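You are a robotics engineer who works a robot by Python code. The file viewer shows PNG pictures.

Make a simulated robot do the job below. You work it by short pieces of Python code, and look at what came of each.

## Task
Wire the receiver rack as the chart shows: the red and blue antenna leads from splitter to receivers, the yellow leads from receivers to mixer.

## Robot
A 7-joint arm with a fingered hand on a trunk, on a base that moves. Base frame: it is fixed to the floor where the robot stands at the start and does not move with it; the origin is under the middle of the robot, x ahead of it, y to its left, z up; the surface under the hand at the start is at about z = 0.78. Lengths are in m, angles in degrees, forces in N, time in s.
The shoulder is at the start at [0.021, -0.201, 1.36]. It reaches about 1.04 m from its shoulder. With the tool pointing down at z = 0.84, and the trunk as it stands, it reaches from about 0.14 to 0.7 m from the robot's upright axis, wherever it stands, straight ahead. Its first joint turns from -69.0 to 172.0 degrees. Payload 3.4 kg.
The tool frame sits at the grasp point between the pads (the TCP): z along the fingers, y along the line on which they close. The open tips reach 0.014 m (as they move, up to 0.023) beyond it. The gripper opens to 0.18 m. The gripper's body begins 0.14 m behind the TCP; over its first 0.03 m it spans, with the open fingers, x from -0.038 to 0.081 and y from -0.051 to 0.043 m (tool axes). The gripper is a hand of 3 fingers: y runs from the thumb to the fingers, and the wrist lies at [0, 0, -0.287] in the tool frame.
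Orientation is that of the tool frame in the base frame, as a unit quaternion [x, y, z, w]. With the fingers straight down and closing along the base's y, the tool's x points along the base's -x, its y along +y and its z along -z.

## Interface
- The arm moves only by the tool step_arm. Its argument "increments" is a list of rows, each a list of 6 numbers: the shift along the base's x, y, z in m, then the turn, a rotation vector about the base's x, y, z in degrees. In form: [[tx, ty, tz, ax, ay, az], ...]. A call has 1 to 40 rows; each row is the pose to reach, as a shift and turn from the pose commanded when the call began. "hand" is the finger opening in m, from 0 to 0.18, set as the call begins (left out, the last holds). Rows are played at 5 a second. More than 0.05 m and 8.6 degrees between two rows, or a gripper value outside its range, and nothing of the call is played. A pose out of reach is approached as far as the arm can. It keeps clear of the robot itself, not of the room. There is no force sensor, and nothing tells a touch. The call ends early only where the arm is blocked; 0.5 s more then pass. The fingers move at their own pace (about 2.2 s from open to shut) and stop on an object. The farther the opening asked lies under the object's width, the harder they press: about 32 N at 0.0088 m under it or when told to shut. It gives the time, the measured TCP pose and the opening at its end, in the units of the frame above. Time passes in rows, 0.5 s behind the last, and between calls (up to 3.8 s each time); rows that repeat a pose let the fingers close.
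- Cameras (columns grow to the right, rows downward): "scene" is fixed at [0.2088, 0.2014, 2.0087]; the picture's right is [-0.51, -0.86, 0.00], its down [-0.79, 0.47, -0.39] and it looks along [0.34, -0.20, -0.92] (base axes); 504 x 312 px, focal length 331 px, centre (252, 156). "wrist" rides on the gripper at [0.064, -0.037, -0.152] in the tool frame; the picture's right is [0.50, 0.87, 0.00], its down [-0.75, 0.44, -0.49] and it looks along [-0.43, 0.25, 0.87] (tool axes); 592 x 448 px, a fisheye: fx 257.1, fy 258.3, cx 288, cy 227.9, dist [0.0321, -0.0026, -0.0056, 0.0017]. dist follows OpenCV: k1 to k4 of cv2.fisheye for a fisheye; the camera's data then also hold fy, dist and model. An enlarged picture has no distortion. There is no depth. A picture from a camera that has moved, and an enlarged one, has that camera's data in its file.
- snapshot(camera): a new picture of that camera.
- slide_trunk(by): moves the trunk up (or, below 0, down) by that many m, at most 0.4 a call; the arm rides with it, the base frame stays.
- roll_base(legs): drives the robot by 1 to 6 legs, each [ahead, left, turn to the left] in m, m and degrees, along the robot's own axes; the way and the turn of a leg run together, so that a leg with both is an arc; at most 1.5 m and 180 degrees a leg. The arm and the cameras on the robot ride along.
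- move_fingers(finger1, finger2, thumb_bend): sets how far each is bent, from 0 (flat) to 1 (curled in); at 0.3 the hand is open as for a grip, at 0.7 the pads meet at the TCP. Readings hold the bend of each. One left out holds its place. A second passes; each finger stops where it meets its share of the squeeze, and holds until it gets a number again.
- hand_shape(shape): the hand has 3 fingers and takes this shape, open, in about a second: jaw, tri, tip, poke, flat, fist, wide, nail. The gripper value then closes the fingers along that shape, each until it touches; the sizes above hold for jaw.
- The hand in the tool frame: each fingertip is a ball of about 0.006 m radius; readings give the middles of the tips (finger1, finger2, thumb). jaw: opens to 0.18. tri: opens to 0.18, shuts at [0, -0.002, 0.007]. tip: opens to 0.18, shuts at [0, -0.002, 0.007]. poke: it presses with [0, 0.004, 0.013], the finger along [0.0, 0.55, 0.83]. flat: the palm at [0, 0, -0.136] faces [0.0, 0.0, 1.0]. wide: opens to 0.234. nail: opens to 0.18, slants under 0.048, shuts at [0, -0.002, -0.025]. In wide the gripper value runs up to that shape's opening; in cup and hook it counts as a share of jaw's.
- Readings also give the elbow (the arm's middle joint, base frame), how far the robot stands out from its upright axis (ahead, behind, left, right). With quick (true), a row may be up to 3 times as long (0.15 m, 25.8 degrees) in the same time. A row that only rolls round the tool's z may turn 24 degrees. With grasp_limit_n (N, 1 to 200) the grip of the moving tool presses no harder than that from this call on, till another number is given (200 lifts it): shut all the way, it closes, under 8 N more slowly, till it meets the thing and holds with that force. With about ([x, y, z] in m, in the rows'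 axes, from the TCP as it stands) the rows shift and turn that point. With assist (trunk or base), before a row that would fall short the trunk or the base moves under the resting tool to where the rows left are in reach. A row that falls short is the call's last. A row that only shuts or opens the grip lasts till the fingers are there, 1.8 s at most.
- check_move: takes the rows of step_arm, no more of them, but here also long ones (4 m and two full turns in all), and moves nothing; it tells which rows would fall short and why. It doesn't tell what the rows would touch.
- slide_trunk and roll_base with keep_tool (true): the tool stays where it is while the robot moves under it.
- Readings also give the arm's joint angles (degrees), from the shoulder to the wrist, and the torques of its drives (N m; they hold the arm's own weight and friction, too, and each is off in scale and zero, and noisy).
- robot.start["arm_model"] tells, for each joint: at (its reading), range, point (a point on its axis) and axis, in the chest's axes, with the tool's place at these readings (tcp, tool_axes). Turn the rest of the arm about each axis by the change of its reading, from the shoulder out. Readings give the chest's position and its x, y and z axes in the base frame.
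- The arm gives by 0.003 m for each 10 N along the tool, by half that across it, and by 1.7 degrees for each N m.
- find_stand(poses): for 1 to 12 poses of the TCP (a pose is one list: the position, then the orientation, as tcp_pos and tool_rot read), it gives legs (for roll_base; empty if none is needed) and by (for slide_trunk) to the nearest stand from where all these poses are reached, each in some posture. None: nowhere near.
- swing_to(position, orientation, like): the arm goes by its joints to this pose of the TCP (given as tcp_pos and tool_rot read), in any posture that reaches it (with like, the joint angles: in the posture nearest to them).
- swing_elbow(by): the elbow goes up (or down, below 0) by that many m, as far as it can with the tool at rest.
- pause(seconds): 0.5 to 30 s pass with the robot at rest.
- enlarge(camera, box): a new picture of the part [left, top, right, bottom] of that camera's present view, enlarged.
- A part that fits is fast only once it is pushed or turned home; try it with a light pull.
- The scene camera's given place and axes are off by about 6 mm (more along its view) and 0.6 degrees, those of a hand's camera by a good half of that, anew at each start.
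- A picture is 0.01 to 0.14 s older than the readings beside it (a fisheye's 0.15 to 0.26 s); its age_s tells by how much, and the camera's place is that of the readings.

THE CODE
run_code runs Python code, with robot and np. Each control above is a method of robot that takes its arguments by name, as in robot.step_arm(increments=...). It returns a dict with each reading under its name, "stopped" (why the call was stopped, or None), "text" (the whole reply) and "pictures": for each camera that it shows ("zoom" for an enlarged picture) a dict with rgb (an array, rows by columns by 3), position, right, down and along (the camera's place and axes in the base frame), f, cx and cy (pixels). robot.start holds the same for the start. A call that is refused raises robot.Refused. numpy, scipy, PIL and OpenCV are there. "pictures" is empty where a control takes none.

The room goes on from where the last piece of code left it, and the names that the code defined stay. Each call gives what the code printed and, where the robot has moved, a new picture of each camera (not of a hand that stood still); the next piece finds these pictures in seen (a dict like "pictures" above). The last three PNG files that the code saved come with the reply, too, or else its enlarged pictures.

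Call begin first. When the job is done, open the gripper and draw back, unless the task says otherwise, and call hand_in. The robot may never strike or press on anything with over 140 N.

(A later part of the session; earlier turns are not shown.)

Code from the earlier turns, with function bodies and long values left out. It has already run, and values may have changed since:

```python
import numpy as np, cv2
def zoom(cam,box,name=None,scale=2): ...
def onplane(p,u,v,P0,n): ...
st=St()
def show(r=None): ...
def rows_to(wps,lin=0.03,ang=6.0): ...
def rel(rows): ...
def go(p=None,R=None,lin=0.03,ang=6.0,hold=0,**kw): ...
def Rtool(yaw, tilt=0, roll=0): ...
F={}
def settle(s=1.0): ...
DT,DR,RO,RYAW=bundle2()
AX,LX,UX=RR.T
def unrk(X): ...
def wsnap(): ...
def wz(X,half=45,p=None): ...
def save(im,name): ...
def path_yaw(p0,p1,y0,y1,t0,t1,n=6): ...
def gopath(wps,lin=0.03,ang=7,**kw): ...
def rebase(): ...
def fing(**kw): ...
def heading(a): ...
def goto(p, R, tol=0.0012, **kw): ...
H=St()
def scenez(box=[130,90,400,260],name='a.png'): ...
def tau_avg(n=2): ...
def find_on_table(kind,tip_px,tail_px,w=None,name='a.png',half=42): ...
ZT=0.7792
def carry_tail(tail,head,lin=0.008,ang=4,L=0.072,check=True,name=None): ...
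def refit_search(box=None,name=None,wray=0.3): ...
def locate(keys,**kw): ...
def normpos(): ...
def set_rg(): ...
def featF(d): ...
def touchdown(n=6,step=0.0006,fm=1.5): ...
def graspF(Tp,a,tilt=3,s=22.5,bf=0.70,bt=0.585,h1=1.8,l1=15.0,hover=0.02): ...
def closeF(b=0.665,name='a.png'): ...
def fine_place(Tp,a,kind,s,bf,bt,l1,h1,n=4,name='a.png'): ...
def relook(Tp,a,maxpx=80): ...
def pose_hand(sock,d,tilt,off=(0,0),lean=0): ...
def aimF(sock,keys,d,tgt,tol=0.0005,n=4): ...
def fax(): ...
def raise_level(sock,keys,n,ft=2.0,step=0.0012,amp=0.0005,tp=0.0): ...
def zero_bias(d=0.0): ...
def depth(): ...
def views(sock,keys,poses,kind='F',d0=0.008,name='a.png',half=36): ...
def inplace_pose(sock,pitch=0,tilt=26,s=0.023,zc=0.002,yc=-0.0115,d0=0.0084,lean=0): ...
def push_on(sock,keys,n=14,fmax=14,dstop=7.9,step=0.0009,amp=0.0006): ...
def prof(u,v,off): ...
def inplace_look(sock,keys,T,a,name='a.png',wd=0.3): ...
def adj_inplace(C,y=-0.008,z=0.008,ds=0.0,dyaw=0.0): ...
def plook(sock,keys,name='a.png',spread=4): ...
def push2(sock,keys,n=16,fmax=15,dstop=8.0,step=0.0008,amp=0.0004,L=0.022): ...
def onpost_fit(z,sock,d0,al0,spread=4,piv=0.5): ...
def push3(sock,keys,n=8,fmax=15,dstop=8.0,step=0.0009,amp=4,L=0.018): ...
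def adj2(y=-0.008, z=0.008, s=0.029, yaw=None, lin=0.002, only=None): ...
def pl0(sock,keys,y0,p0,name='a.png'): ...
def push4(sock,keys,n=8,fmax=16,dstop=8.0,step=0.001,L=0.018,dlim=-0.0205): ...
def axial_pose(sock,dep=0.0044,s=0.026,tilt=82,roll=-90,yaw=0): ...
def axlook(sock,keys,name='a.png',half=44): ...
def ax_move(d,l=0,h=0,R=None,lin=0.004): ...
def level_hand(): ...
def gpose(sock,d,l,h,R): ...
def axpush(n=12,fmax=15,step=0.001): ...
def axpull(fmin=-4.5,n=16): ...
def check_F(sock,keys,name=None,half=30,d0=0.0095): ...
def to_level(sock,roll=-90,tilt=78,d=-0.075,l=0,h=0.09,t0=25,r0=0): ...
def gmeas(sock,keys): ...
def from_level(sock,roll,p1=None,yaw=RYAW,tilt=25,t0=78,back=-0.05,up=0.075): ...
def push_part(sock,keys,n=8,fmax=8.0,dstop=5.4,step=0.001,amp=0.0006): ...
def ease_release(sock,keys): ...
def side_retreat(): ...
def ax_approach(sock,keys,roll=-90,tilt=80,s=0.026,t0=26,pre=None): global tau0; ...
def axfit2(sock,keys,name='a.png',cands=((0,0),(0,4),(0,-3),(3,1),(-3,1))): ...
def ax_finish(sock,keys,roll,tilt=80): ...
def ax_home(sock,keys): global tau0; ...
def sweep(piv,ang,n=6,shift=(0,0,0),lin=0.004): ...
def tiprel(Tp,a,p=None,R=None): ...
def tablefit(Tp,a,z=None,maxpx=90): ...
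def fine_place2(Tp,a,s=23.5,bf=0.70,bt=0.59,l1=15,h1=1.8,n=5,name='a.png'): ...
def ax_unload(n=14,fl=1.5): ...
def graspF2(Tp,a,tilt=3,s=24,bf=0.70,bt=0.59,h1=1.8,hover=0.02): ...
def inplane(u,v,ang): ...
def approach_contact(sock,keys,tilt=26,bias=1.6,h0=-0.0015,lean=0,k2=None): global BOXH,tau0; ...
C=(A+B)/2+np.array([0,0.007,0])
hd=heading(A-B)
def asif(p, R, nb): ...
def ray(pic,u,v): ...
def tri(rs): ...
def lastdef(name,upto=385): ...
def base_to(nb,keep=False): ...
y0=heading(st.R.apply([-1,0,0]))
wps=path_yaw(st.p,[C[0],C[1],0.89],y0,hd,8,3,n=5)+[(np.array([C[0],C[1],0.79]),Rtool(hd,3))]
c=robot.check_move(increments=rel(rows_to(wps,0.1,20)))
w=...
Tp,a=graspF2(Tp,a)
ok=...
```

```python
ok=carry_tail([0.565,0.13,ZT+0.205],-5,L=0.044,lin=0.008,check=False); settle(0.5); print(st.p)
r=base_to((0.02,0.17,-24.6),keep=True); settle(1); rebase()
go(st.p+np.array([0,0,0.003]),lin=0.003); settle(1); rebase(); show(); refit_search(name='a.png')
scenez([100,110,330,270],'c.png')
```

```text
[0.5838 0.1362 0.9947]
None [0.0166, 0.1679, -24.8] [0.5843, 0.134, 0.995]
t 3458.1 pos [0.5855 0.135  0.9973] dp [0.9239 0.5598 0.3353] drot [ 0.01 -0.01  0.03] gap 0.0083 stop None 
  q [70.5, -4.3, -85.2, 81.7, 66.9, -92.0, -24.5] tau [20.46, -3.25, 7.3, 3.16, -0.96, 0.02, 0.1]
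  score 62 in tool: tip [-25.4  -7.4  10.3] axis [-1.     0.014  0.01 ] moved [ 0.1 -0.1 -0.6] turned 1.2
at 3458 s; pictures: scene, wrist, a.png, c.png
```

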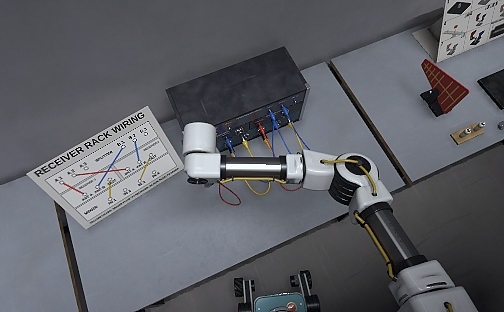

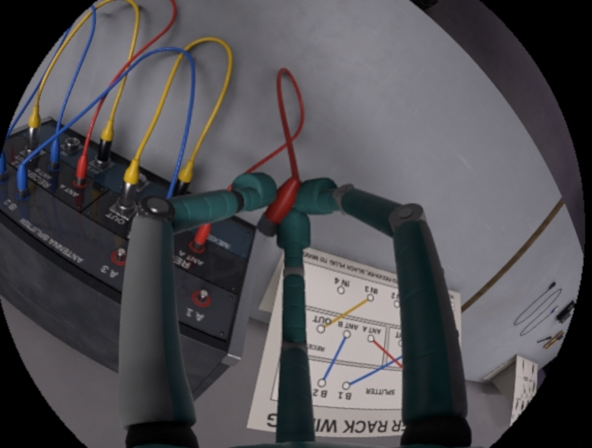

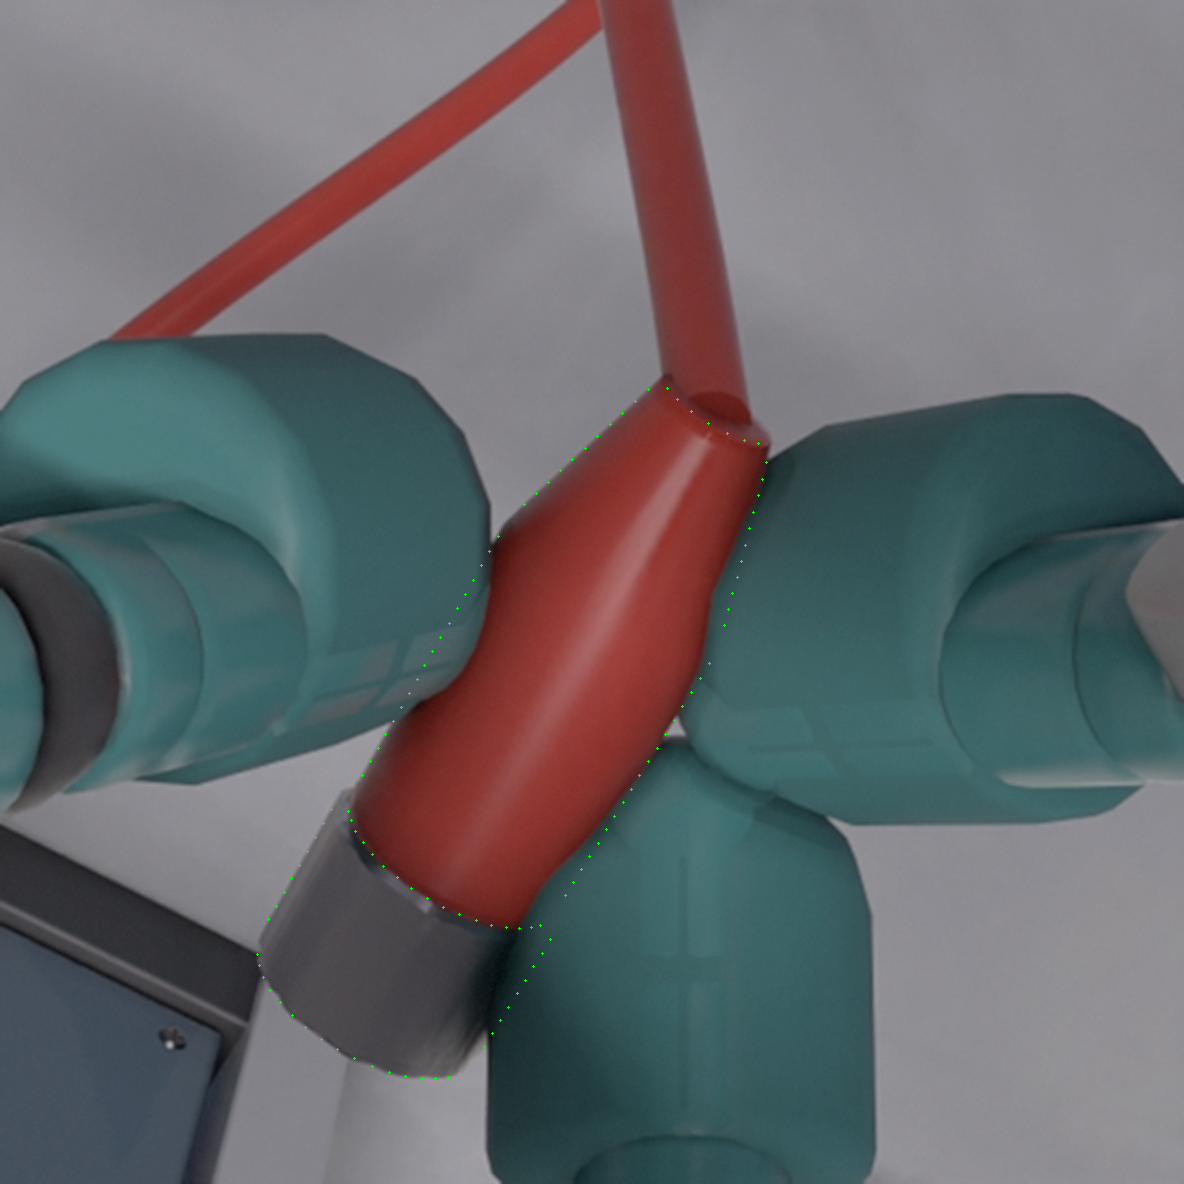

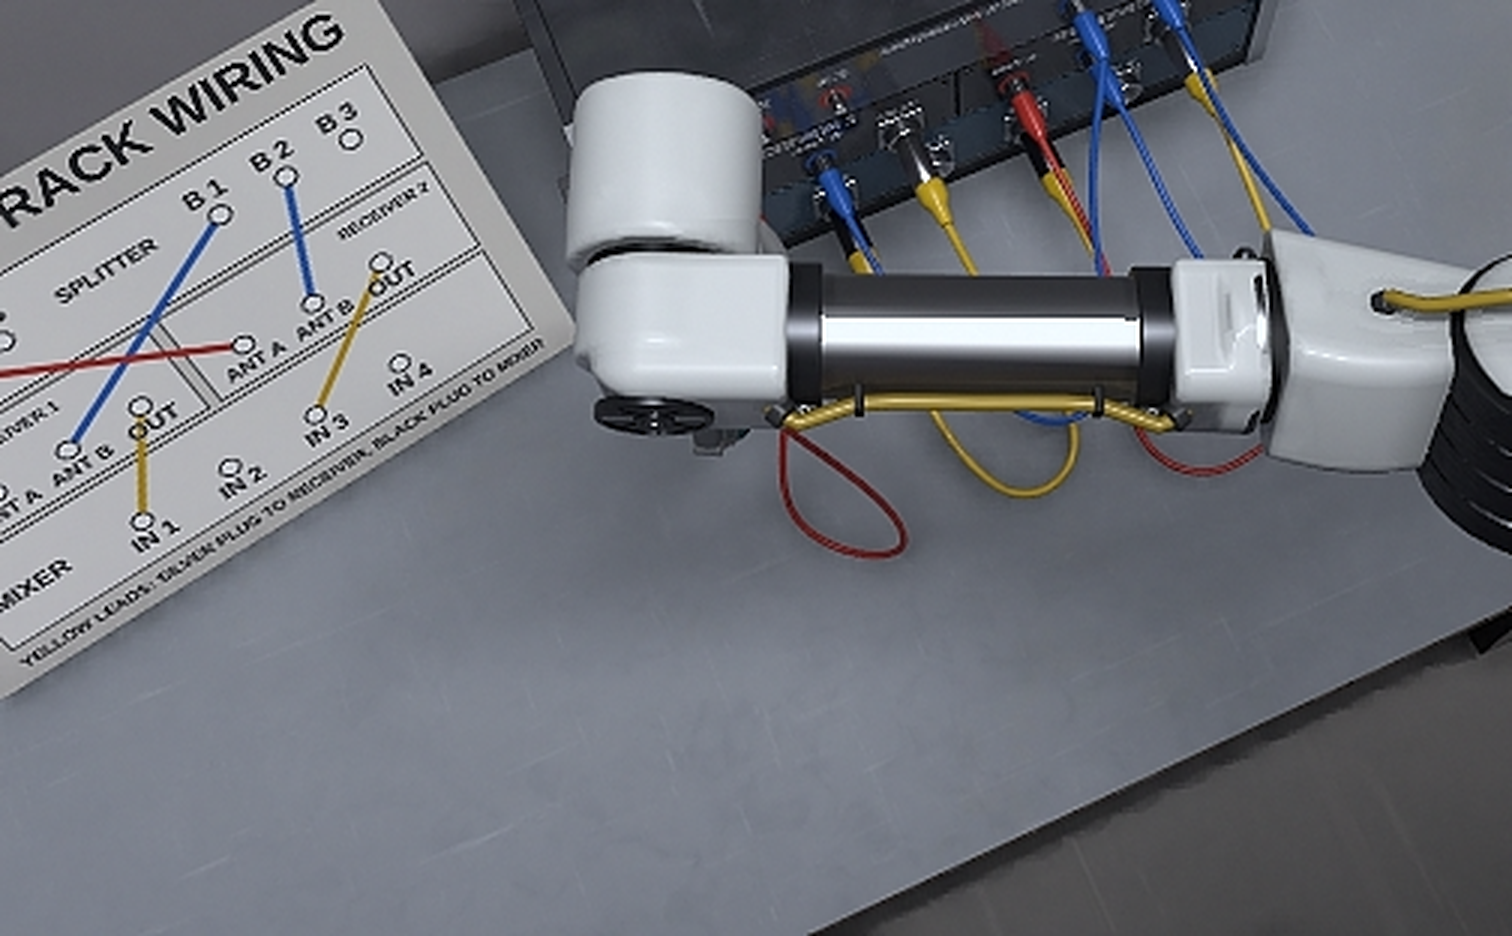

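```python
sock='A1'
p,R=pose_hand(sock,-0.045,26,(0.003,0.012)); gopath([(p-AX*0.03+UX*0.02,R),(p,R)],lin=0.008,ang=3); settle(1); rebase()
p,R=pose_hand(sock,-0.02,26,lean=-2); goto(p,R,lin=0.008,ang=3); rebase(); refit_search(name='a.png')
cc=locate(['A1','A2','A3']); print(H.loc); show()
```

```text
score 52 in tool: tip [-25.7  -7.4  11.1] axis [-1.     0.014  0.014] moved [-0.4  0.1  0.8] turned 0.3
  cam corr (d,l,h) [ 0.62 -1.02  0.89] {'A1': 0.13, 'A3': 0.11}
  cam corr (d,l,h) [ 0.62 -1.02  0.89] {'A1': 0.13, 'A3': 0.11}

t 3464.2 pos [0.6818 0.1082 0.9625] dp [-0.5849 -0.3573  0.7087] drot [ 0.08  0.   -0.05] gap 0.0083 stop None 
  q [66.4, -1.3, -92.6, 79.4, 43.0, -72.1, -20.1] tau [21.13, -3.18, 6.96, 3.89, -1.17, 0.08, 0.07]
at 3464 s; pictures: scene, wrist, a.png
```

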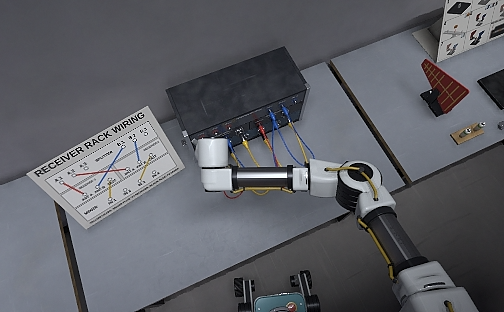

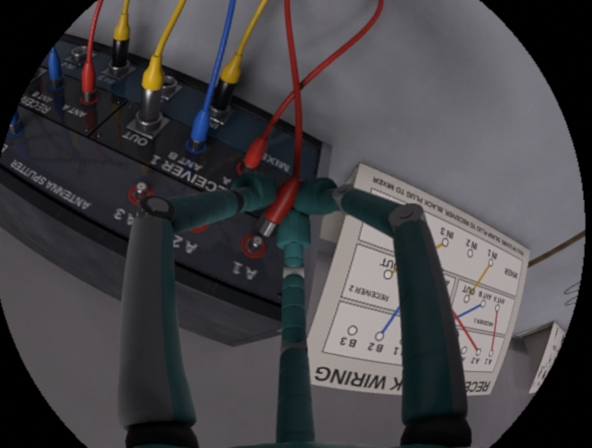

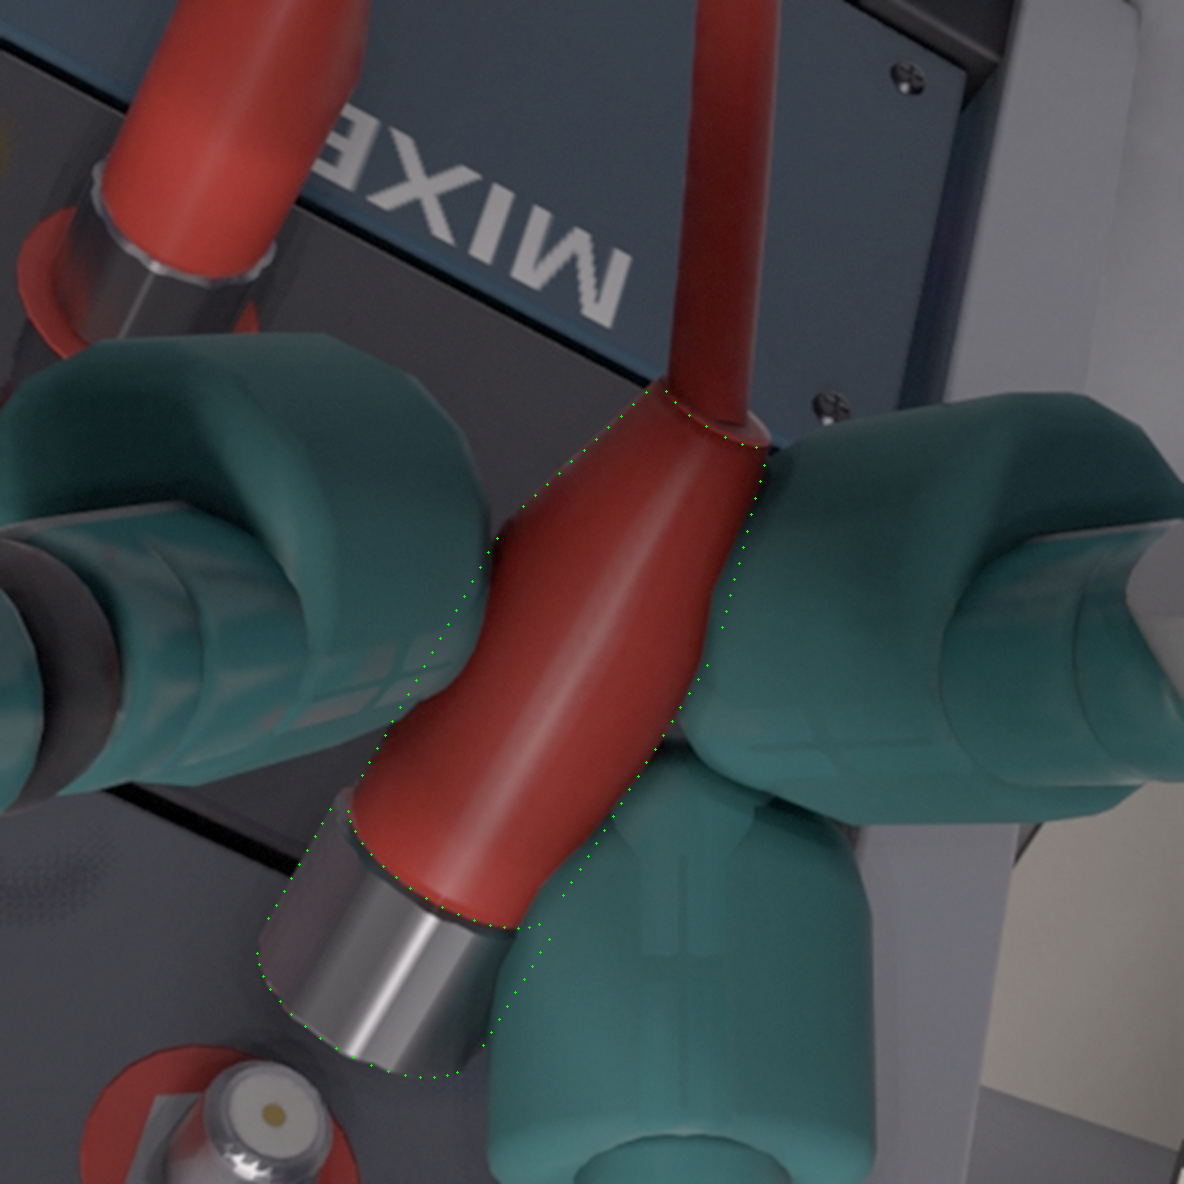

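```python
k2=approach_contact(sock,['A3','A1'],tilt=26,lean=-2,k2=['A3']); print(k2, normpos(), H.loc)
```

```text
cam corr (d,l,h) [ 0.89 -0.01  0.47] {'A3': 0.04, 'A1': 0.05} [-25.6  -7.3  10.8] [-1.     0.015  0.016] 171.88 49
   aim [-10.02  -0.16  -0.91] [ 0.4 25.1] 0 48
   aim [-1.08  0.2  -2.11] [ 0.2 25.2] 0 48
   aim [-3.76  0.17 -1.2 ] [ 0.3 25.2] 0 46
e [-2.11 -0.44 -1.79] norm [ 0.06 -3.27] y/p [ 0.3 24.4] F 0.2 fv [-0.3 -0.1  0.7] eff 0.9 cc 0 sc 46 fx [6.2, -5.3]
e [-2.15 -0.14 -1.66] norm [ 0.37 -3.17] y/p [ 0.3 24.3] F 0.0 fv [ 0.5  0.4 -0.5] eff 0.9 cc 0 sc 46 fx [6.2, -5.3]
e [-0.23  0.59 -1.55] norm [ 0.64 -1.71] y/p [ 0.2 24.3] F -0.0 fv [-0.8  0.1  0.9] eff 0.9 cc 0 sc 47 fx [6.2, -5.3]
e [ 0.81  0.46 -1.5 ] norm [ 0.27 -0.94] y/p [ 0.3 24.2] F 0.3 fv [-0.2 -0.1  0.6] eff 1.1 cc 0 sc 52 fx [6.2, -5.3]
e [ 1.43  0.54 -1.26] norm [ 0.21 -0.26] y/p [ 0.4 23.7] F 0.2 fv [-0.1 -0.   0.3] eff 1.7 cc 0 sc 51 fx [6.2, -5.3]
e [ 1.62  0.3  -1.23] norm [-0.08 -0.09] y/p [-0.1 24.2] F 0.5 fv [ 0.5  0.2 -0. ] eff 1.0 cc 0 sc 50 fx [6.2, -5.3]
e [ 2.81  0.08 -1.51] norm [-0.58  0.46] y/p [ 0.4 24.9] F 1.9 fv [ 1.8 -0.1  0.1] eff 0.3 cc 0 sc 52 fx [5.6, -5.3]
['A3'] [-0.5806  0.4569]   cam corr (d,l,h) [1.25 1.41 0.88] {'A3': 0.03}

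at 3478 s; pictures: scene, wrist, a.png
```

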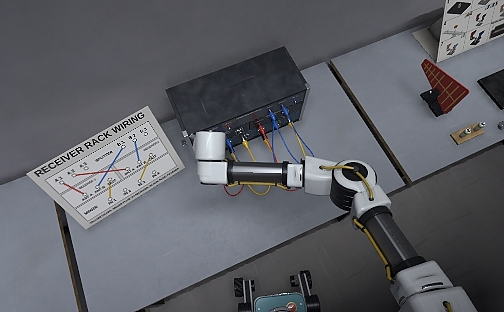

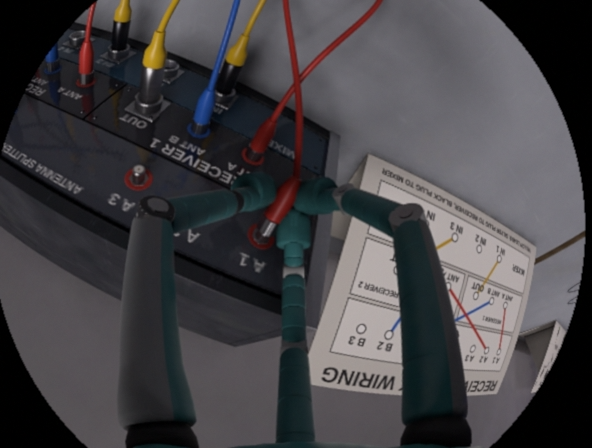

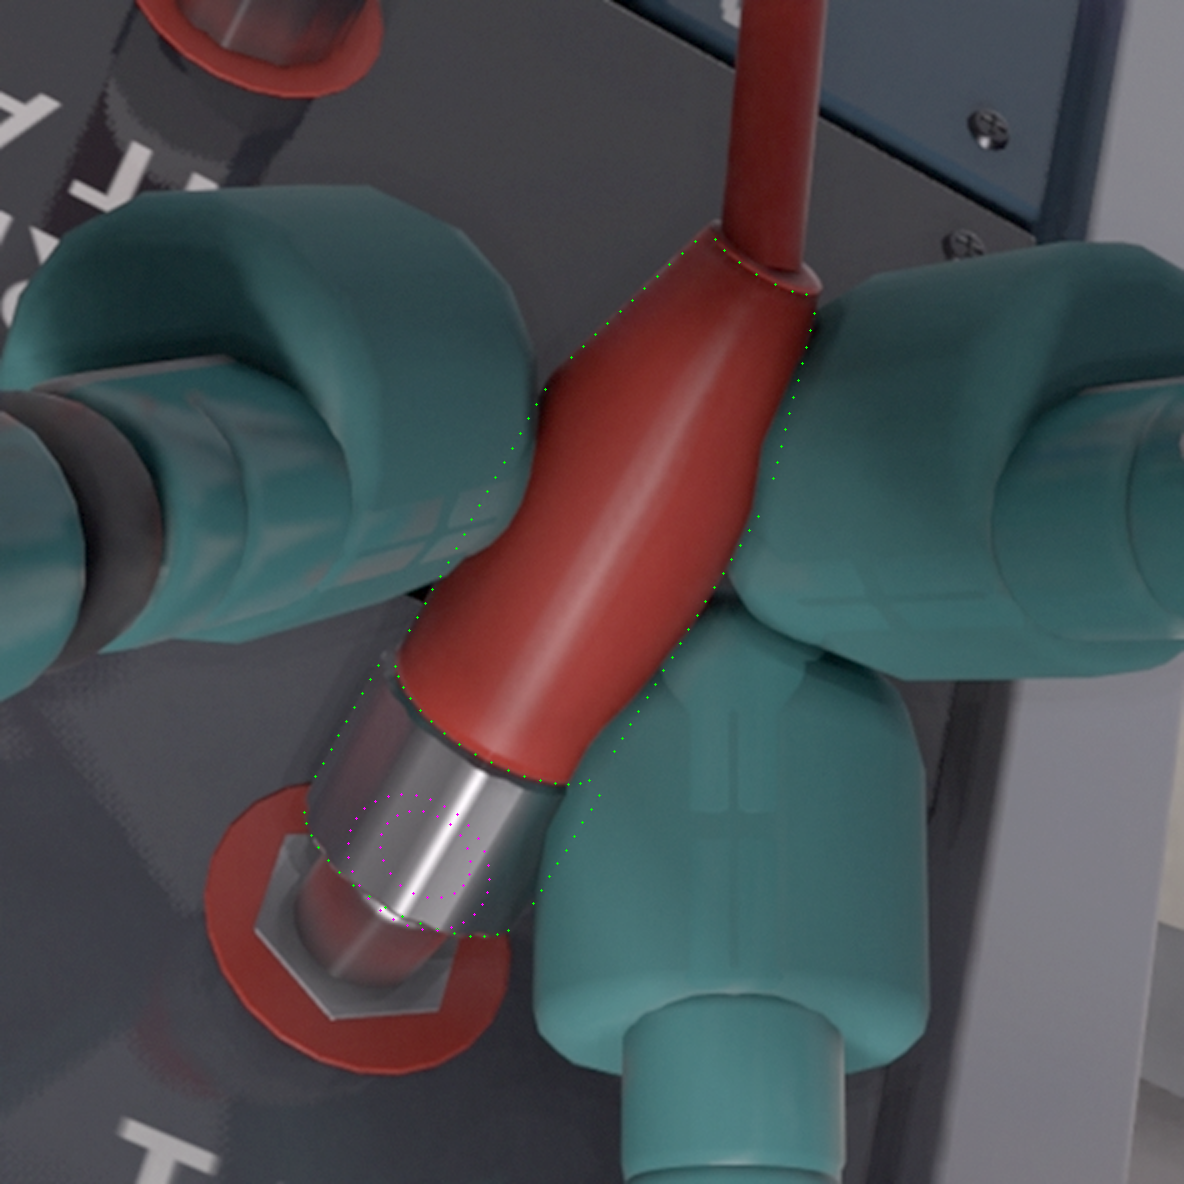

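```python
print(raise_level(sock,k2,12,ft=2.3,step=0.0016))
```

```text
e [ 2.23  0.56 -0.63] norm [0.03 0.95] y/p [ 0.5 22.4] F 1.8 fv [1.6 0.3 0.2] eff 2.9 cc 0 sc 54 fx [5.6, -5.3]
e [ 3.52  0.32 -1.14] norm [-0.52  1.4 ] y/p [ 1.  19.3] F 3.5 fv [ 2.4 -0.2  1.4] eff 6.2 cc 0 sc 56 fx [7.2, -4.9]
e [ 3.41  0.39 -0.99] norm [-0.43  1.48] y/p [ 1.4 17.2] F 3.1 fv [1.8 0.4 1.5] eff 8.5 cc 0 sc 51 fx [7.2, -4.9]
e [ 3.84  0.31 -1.08] norm [-0.57  1.76] y/p [-0.3 13.1] F 4.0 fv [2.4 0.4 1.9] eff 12.5 cc 0 sc 49 fx [7.2, -4.9]
e [ 4.15  0.23 -1.29] norm [-0.73  1.81] y/p [-0.1 10.1] F 4.1 fv [2.4 0.5 2. ] eff 15.7 cc 0 sc 45 fx [7.2, -4.9]
e [ 4.91 -0.11 -1.64] norm [-1.23  2.08] y/p [-0.2  5.6] F 3.2 fv [1.5 0.4 2. ] eff 20.2 cc 0 sc 46 fx [5.9, -4.9]
e [ 3.74  0.26 -0.9 ] norm [-0.6   1.98] y/p [-0.1  1.6] F 1.6 fv [ 2.3  0.3 -0.9] eff 24.3 cc 0 sc 40 fx [5.9, -4.9]
e [ 4.25  0.2  -1.14] norm [-0.76  2.14] y/p [-1.   1.4] F 2.7 fv [1.9 0.4 0.9] eff 24.4 cc 0 sc 40 fx [5.9, -4.9]
e [ 4.15  0.   -1.36] norm [-0.96  1.88] y/p [0.1 0. ] F 2.3 fv [1.  0.3 1.5] eff 25.8 cc 0 sc 40 fx [6.5, -4.9]
2
at 3495 s; pictures: scene, wrist, a.png
```

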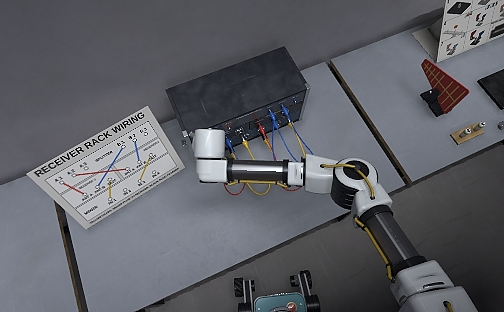

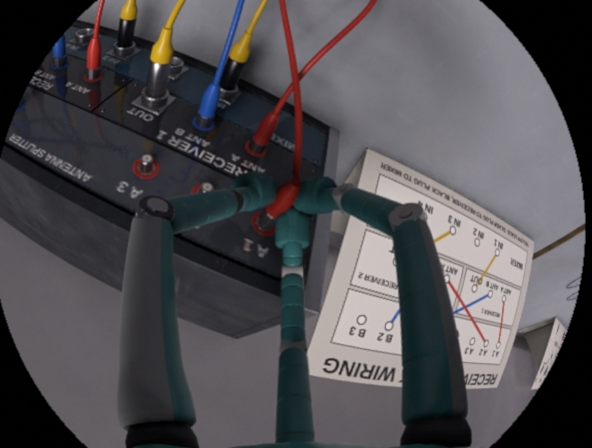

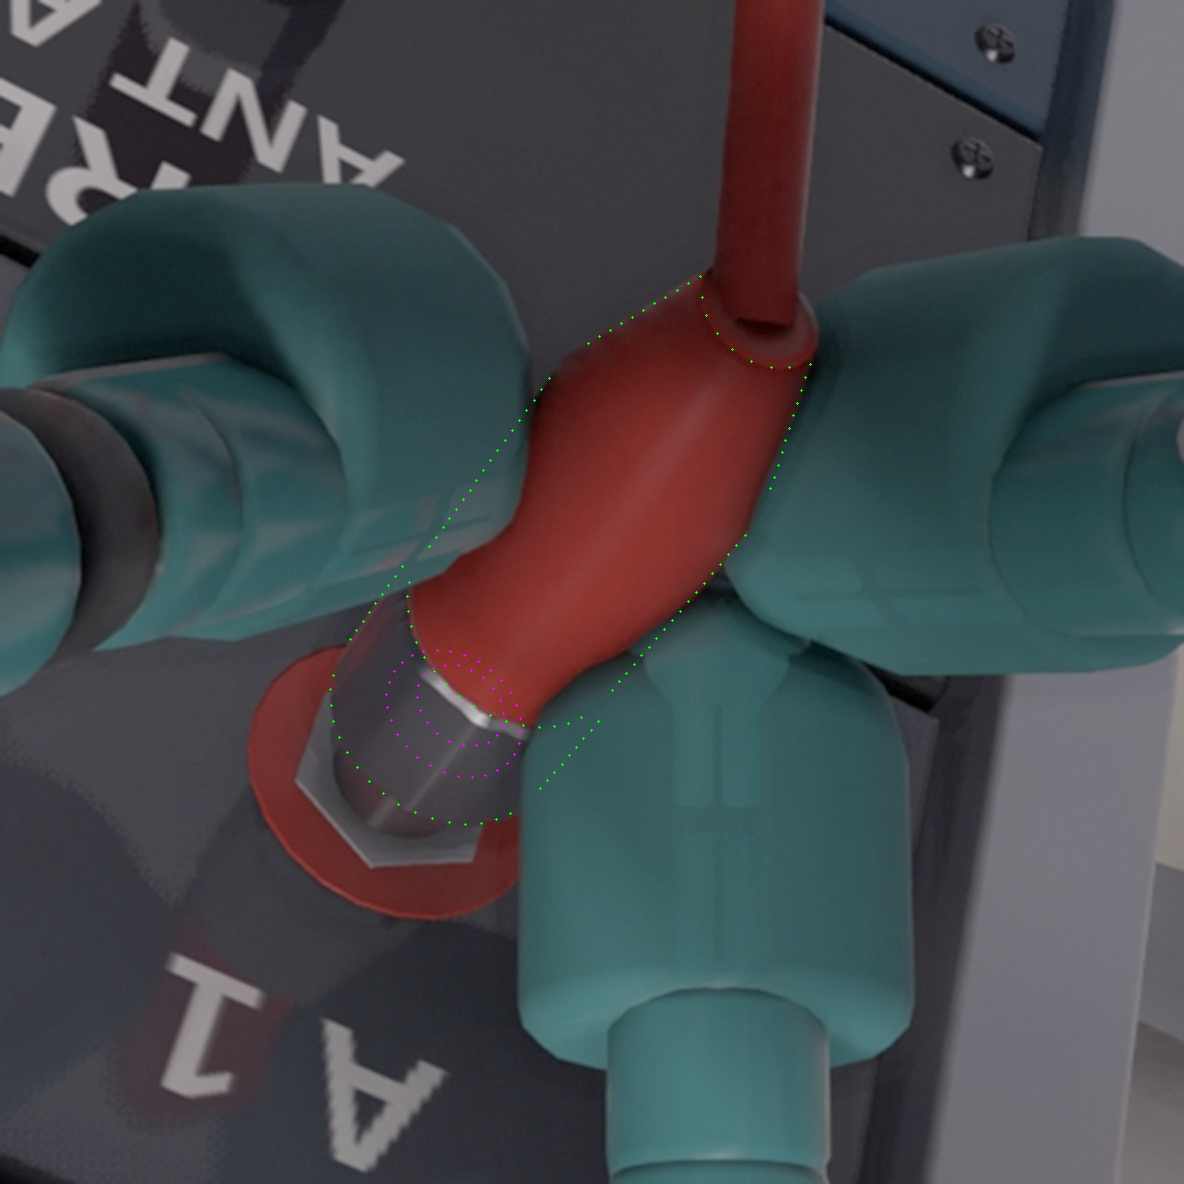

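```python
print(push_part(sock,k2,n=9,dstop=4.8))
```

```text
e [ 4.39  0.05 -1.49] norm [-0.97  1.94] y/p [0.3 0.5] F 3.4 fv [2.9 0.2 0.6] eff 25.3 cc 0 sc 40 fx [6.5, -4.9]
      depth 2.48 s 25.6 tcp d -26.5
e [ 5.    0.08 -1.51] norm [-1.1   2.41] y/p [ 0.9 -0.5] F 4.2 fv [3.8 0.4 0.4] eff 26.4 cc 0 sc 42 fx [6.5, -4.9]
      depth 3.07 s 25.5 tcp d -25.8
e [ 5.55  0.09 -1.5 ] norm [-1.2   2.88] y/p [ 0.3 -1.1] F 5.4 fv [4.9 0.7 0.5] eff 26.8 cc 0 sc 36 fx [6.5, -4.7]
      depth 3.65 s 25.4 tcp d -25.1
e [ 5.26  0.39 -1.07] norm [-0.82  3.05] y/p [0.3 0.3] F 4.7 fv [4.6 0.5 0.1] eff 25.5 cc 0 sc 41 fx [6.5, -4.7]
      depth 3.89 s 25.3 tcp d -24.3
e [ 5.52  0.41 -1.13] norm [-0.87  3.2 ] y/p [0.6 1.2] F 5.4 fv [ 5.5  1.  -0.2] eff 24.6 cc 0 sc 38 fx [7.9, -4.5]
      depth 4.08 s 25.0 tcp d -23.9
e [ 6.29  0.6  -1.14] norm [-0.83  3.85] y/p [-0.8  0.7] F 7.9 fv [7.6 1.7 0.1] eff 25.0 cc 0 sc 34 fx [7.9, -4.5]
      depth 4.86 s 24.8 tcp d -24.1
1
at 3506 s; pictures: scene, wrist, a.png
```

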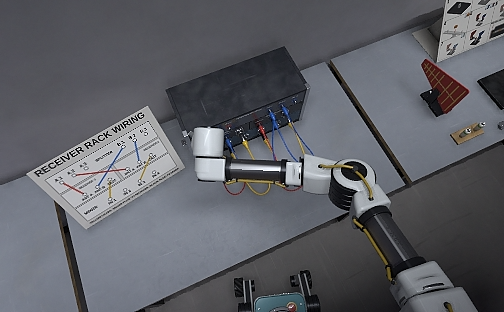

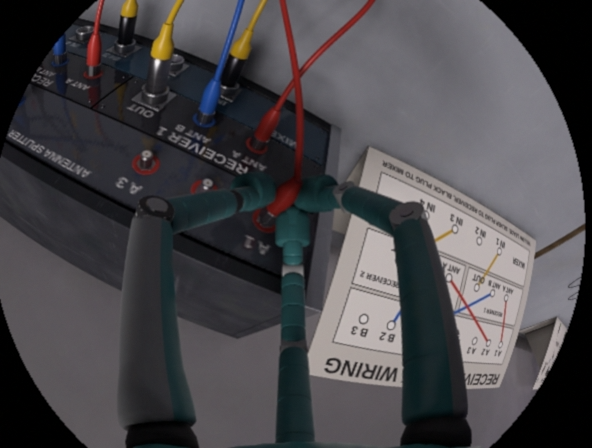

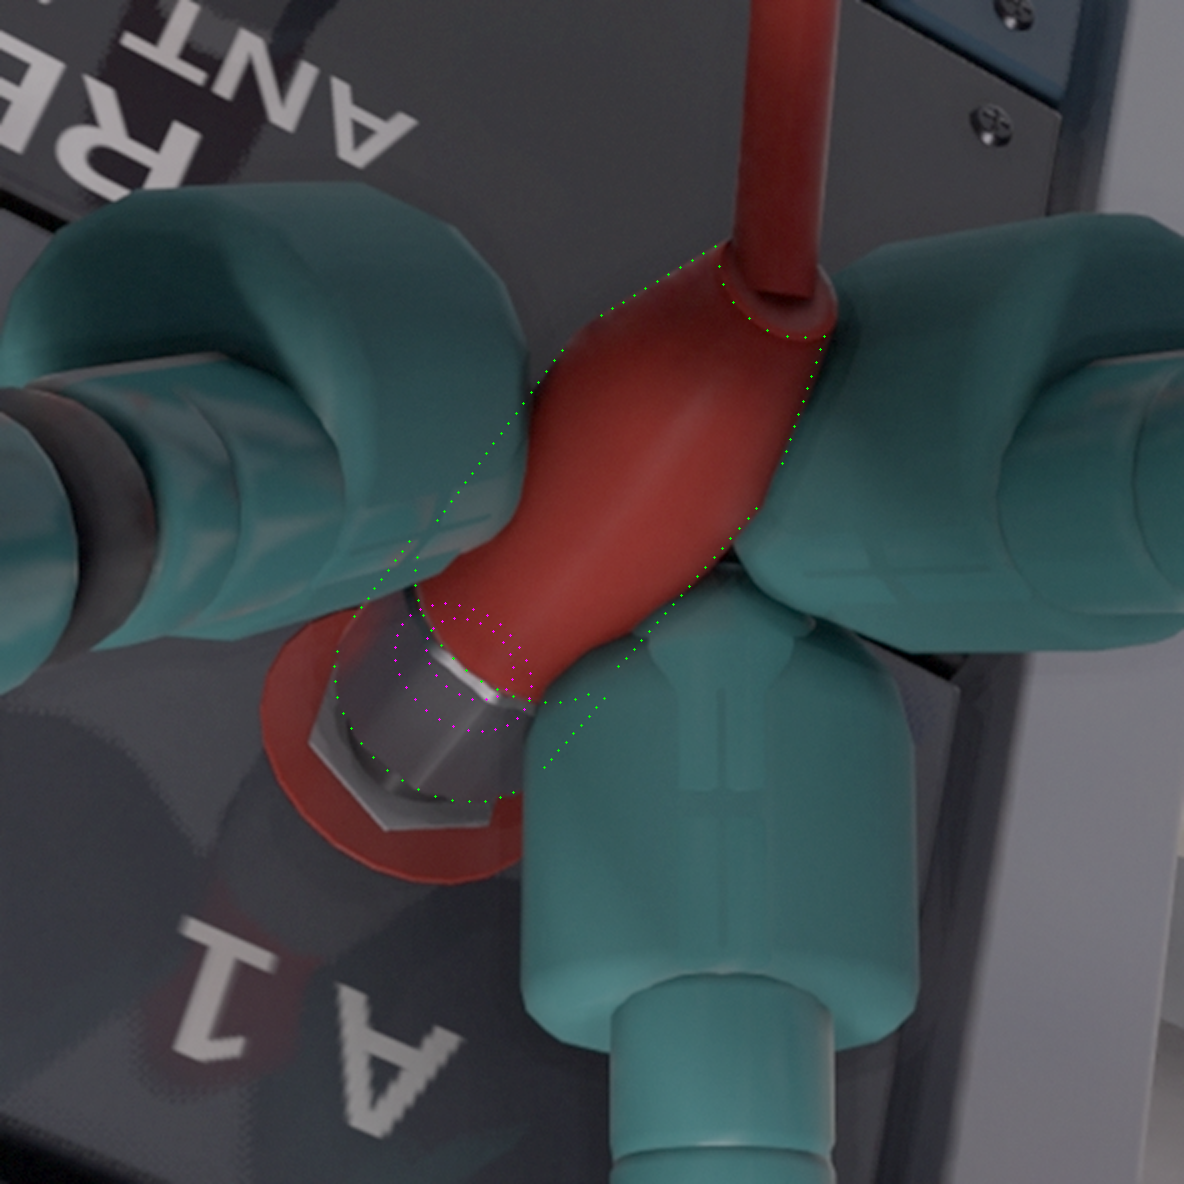

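```python
e_,al_=ease_release(sock,k2); print(e_,al_)
if e_[0]>0.0038 and abs(al_).max()<5:
    w1=wsnap(); side_retreat(); settle(0.8); w2=wsnap(); save(np.hstack([w1['rgb'],w2['rgb']]),'b.png')
```

```text
eased 2.3 -24.750614071958758
bend [0.68, 0.69, 0.61] gap 0.0187 tips [[10.0, 5.6, 6.3], [-7.7, 4.3, 7.0], [-0.4, -27.3, 7.7]]
e [4.62 0.   0.08] dep 4.72 y/p [ 0.5 -0.2] yz [-12.7  12.1] s 27.1 sc 80 cc 1 F -0.1 [ 0.3 -0.  -0.4] tips [  9.6   5.2  -7.7   4.3  -0.4 -27.3] tcp d -26.2
[0.0046 0.     0.0001] [ 0.5138 -0.1729]
at 3516 s; pictures: scene, wrist, a.png, b.png
```

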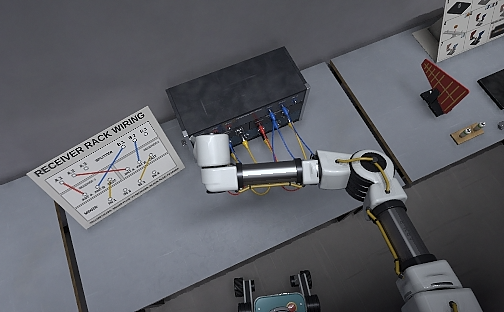

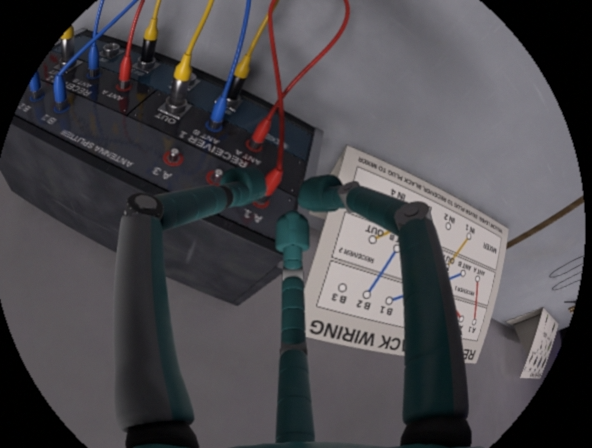

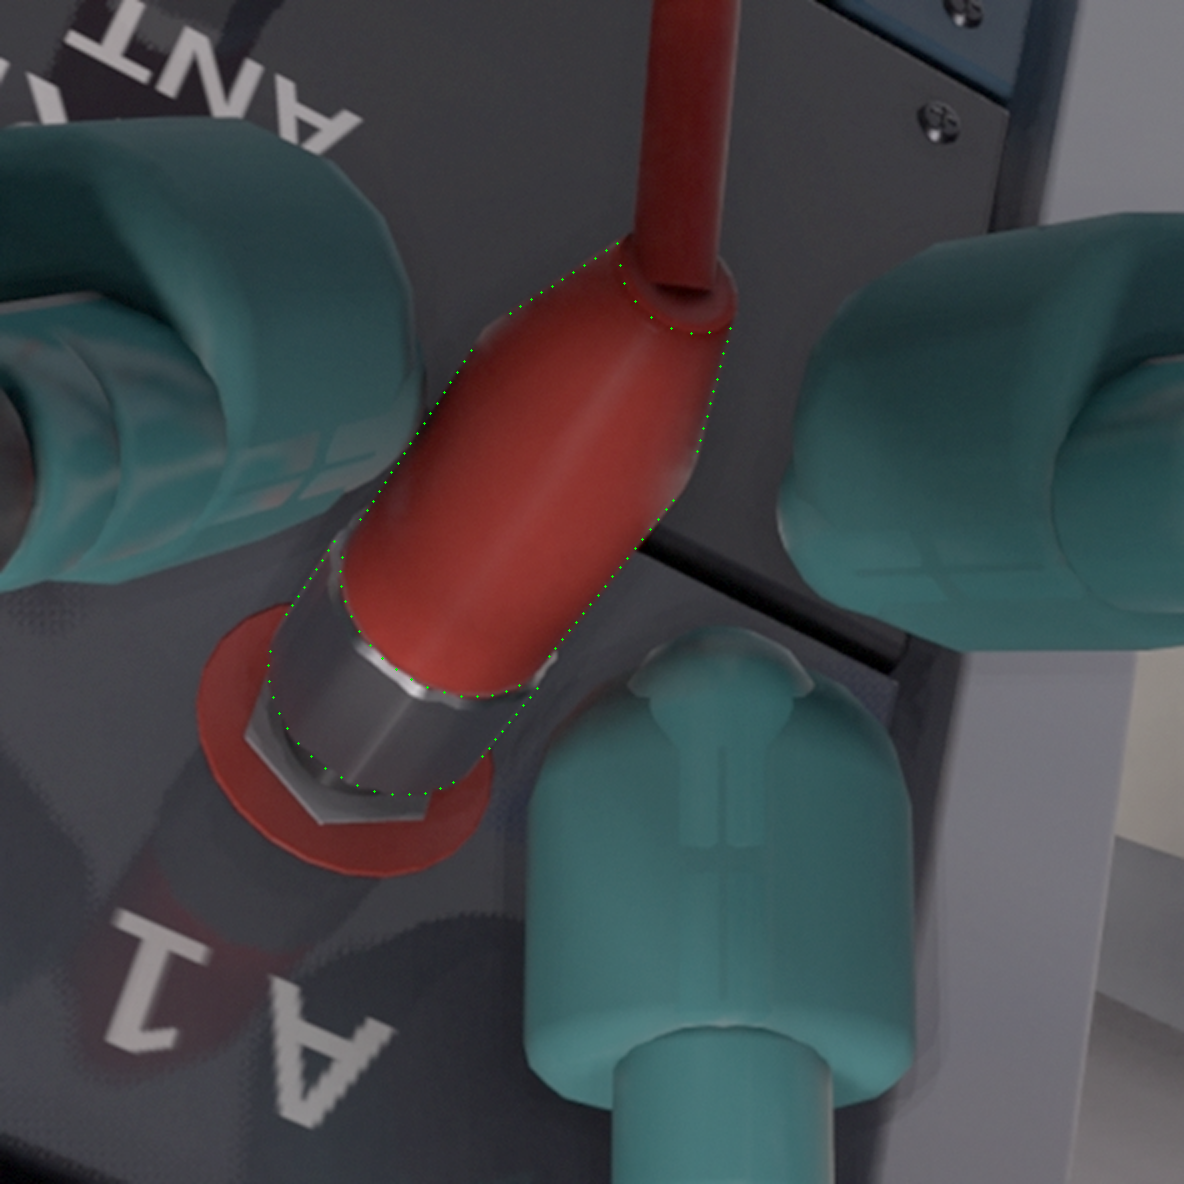

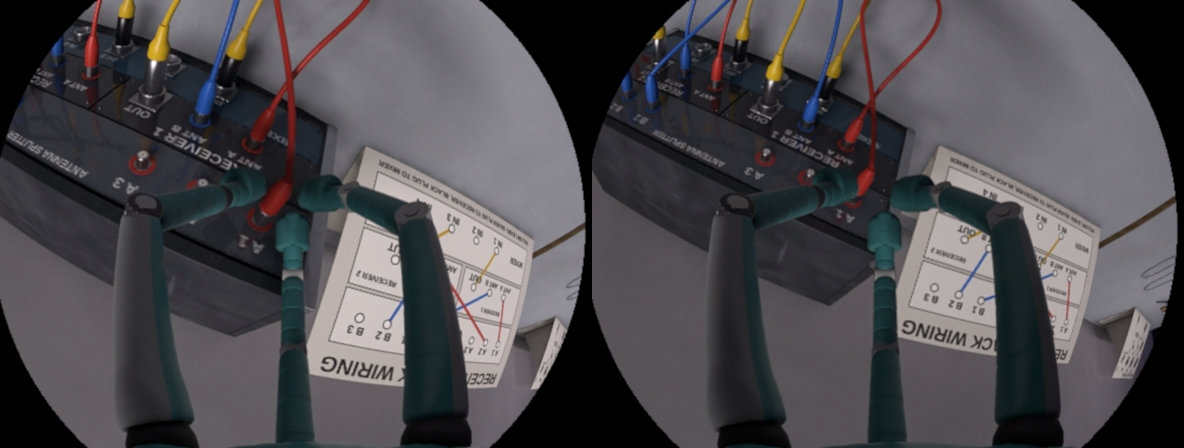

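```python
tail=F[sock]+AX*(0.0046-0.044)
for pit in (15,30,45):
    n_=UX*np.cos(np.radians(pit))-AX*np.sin(np.radians(pit))
    print(pit,[((unrk(onplane(w1,u,v,tail,n_))-unrk(tail))*1000).round(0) for u,v in [(290,150),(291,100),(283,40)]],[((unrk(onplane(w2,u,v,tail,n_))-unrk(tail))*1000).round(0) for u,v in [(281,140),(279,90),(272,30)]])
to_level(sock,-105,80,d=-0.075,l=0,h=0.075,t0=26)
```

```text
15 [array([-17., -10.,  -4.]), array([-42., -23., -11.]), array([-67., -42., -18.])] [array([-27., -13.,  -7.]), array([-63., -35., -17.]), array([-100.,  -61.,  -27.])]
30 [array([-14.,  -9.,  -8.]), array([-37., -23., -21.]), array([-62., -44., -36.])] [array([-23., -12., -13.]), array([-55., -35., -32.]), array([-93., -65., -54.])]
45 [array([-12.,  -8., -12.]), array([-31., -22., -31.]), array([-56., -46., -56.])] [array([-19., -12., -19.]), array([-48., -35., -48.]), array([-85., -70., -85.])]
t 3521.6 pos [0.6484 0.1059 1.0385] dp [0.2058 0.6792 0.0917] drot [-0.01  0.1  -0.02] gap 0.0184 stop None 
  q [69.6, 3.7, -127.0, 93.1, -20.9, -81.6, -71.4] tau [18.53, -2.46, 6.46, 2.81, -0.86, -0.4, 0.08]
at 3522 s; pictures: scene, wrist
```

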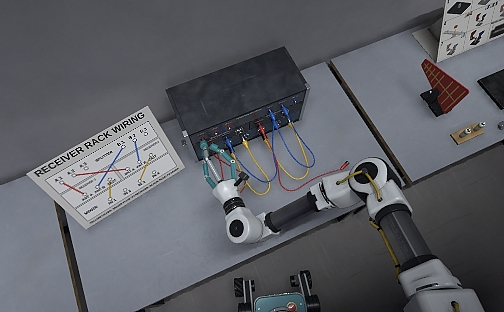

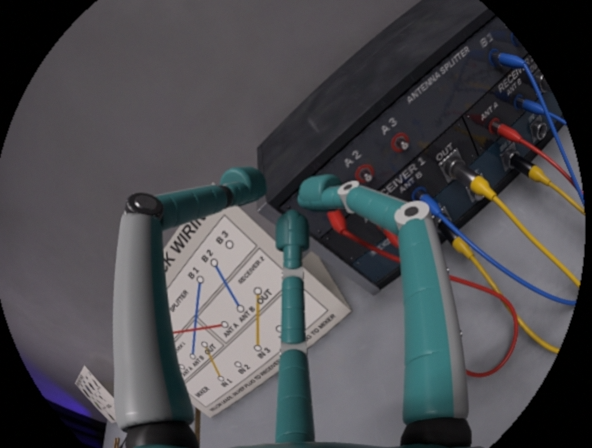

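```python
w3=wsnap(); o,d1=ray(w1,290,150); _,d2=ray(w1,286,60); n_=np.cross(d1,d2)
zz=zoom('wrist',[310,190,540,390],'a.png')
for u,v in [(360,240),(380,249),(398,257),(470,283)]:
    q=(unrk(onplane(w3,u,v,o,n_))-unrk(tail))*1000; print(q.round(0),'angle right of straight down %.0f'%np.degrees(np.arctan2(-q[1],-q[2])))
```

```text
[-29. -13.   9.] angle right of straight down 125
[-34. -21.  -8.] angle right of straight down 68
[-41. -28. -23.] angle right of straight down 50
[-110.  -61.   -0.] angle right of straight down 90
at 3522 s; pictures: a.png
```

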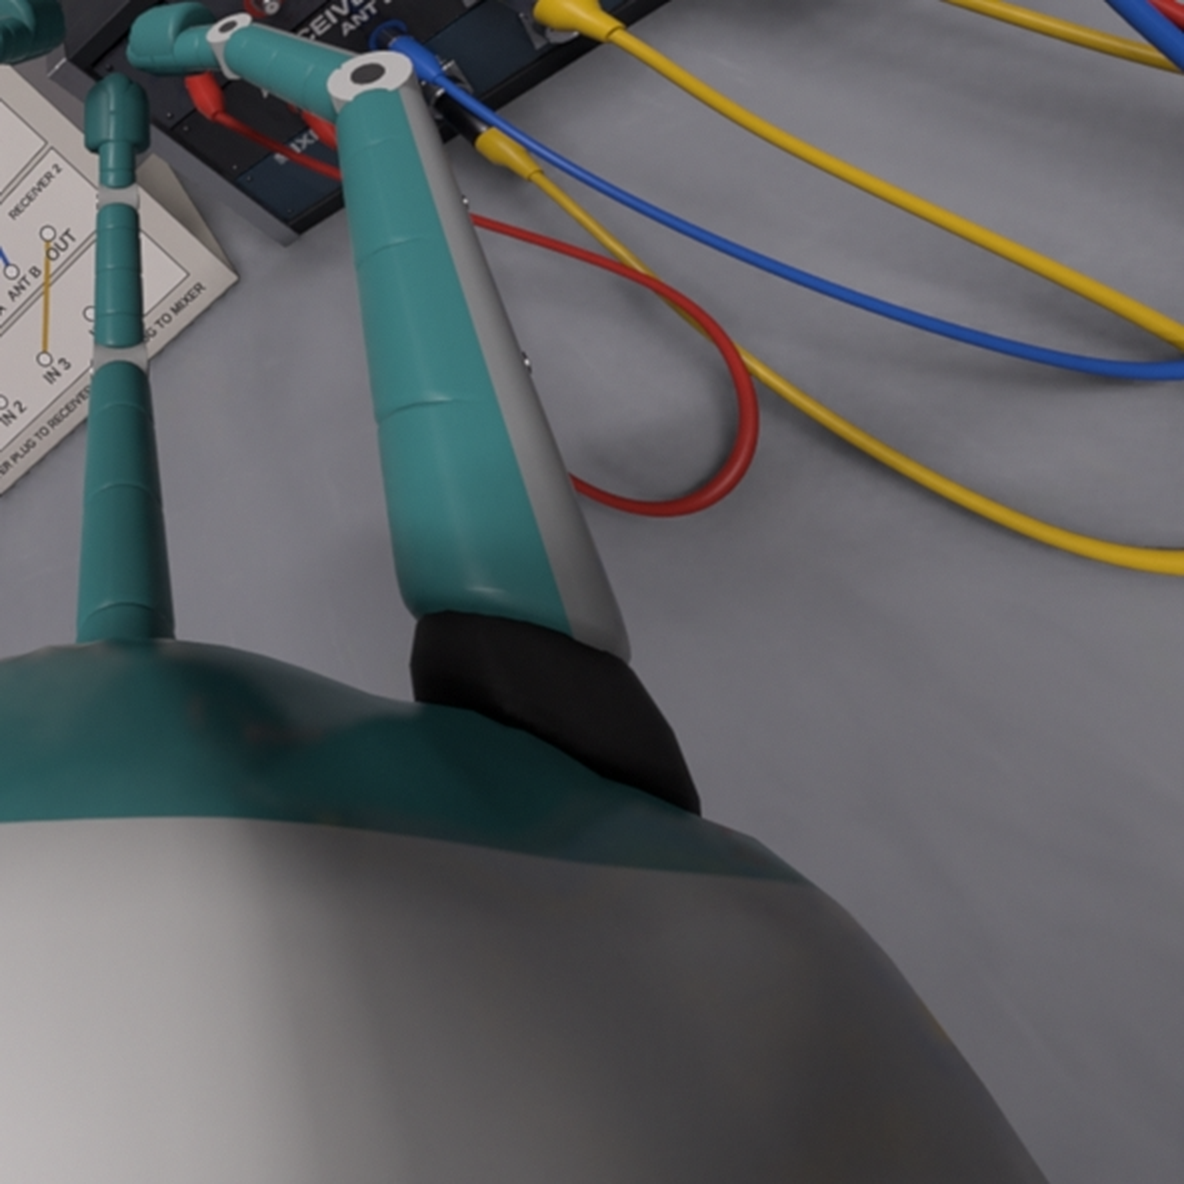

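```python
keys=['A3','A2']; roll=-120
R=Rtool(RYAW,80,roll); goto(*gpose(sock,-0.075,0,0.075,R),lin=0.008,ang=4); fing(finger1=0.63,finger2=0.63,thumb_bend=0.63)
goto(*gpose(sock,-0.058,0.003,0.032,R),lin=0.008); tau0=tau_avg(1); z=gmeas(sock,keys); save(cv2.resize(z['rgb'],None,fx=1.5,fy=1.5),'b.png')
ax_move(-0.053,0.003,0.012); settle(0.3); z=gmeas(sock,keys);  save(cv2.resize(z['rgb'],None,fx=1.5,fy=1.5),'a.png'); show()
```

```text
bend [0.63, 0.63, 0.63] gap 0.0232 tips [[19.7, 10.9, 6.7], [-18.9, 10.7, 6.6], [-0.3, -22.6, 6.7]]
g [-57.7   3.   29.9] (d,l,h) [-0.39  0.93 -0.89] {'A3': 0.07, 'A2': 0.05}
Traceback (most recent call last):
  File "code401", line 4, in <module>
    ax_move(-0.053,0.003,0.012); settle(0.3); z=gmeas(sock,keys);  save(cv2.resize(z['rgb'],None,fx=1.5,fy=1.5),'a.png'); show()
                                 ~~~~~~^^^^^
  File "code24", line 3, in settle
    def settle(s=1.0): return upd(robot.pause(seconds=s))
                                  ~~~~~~~~~~~^^^^^^^^^^^
Refused: 0.3 is not a number from 0.5 to 30
at 3530 s; pictures: scene, wrist, b.png
```

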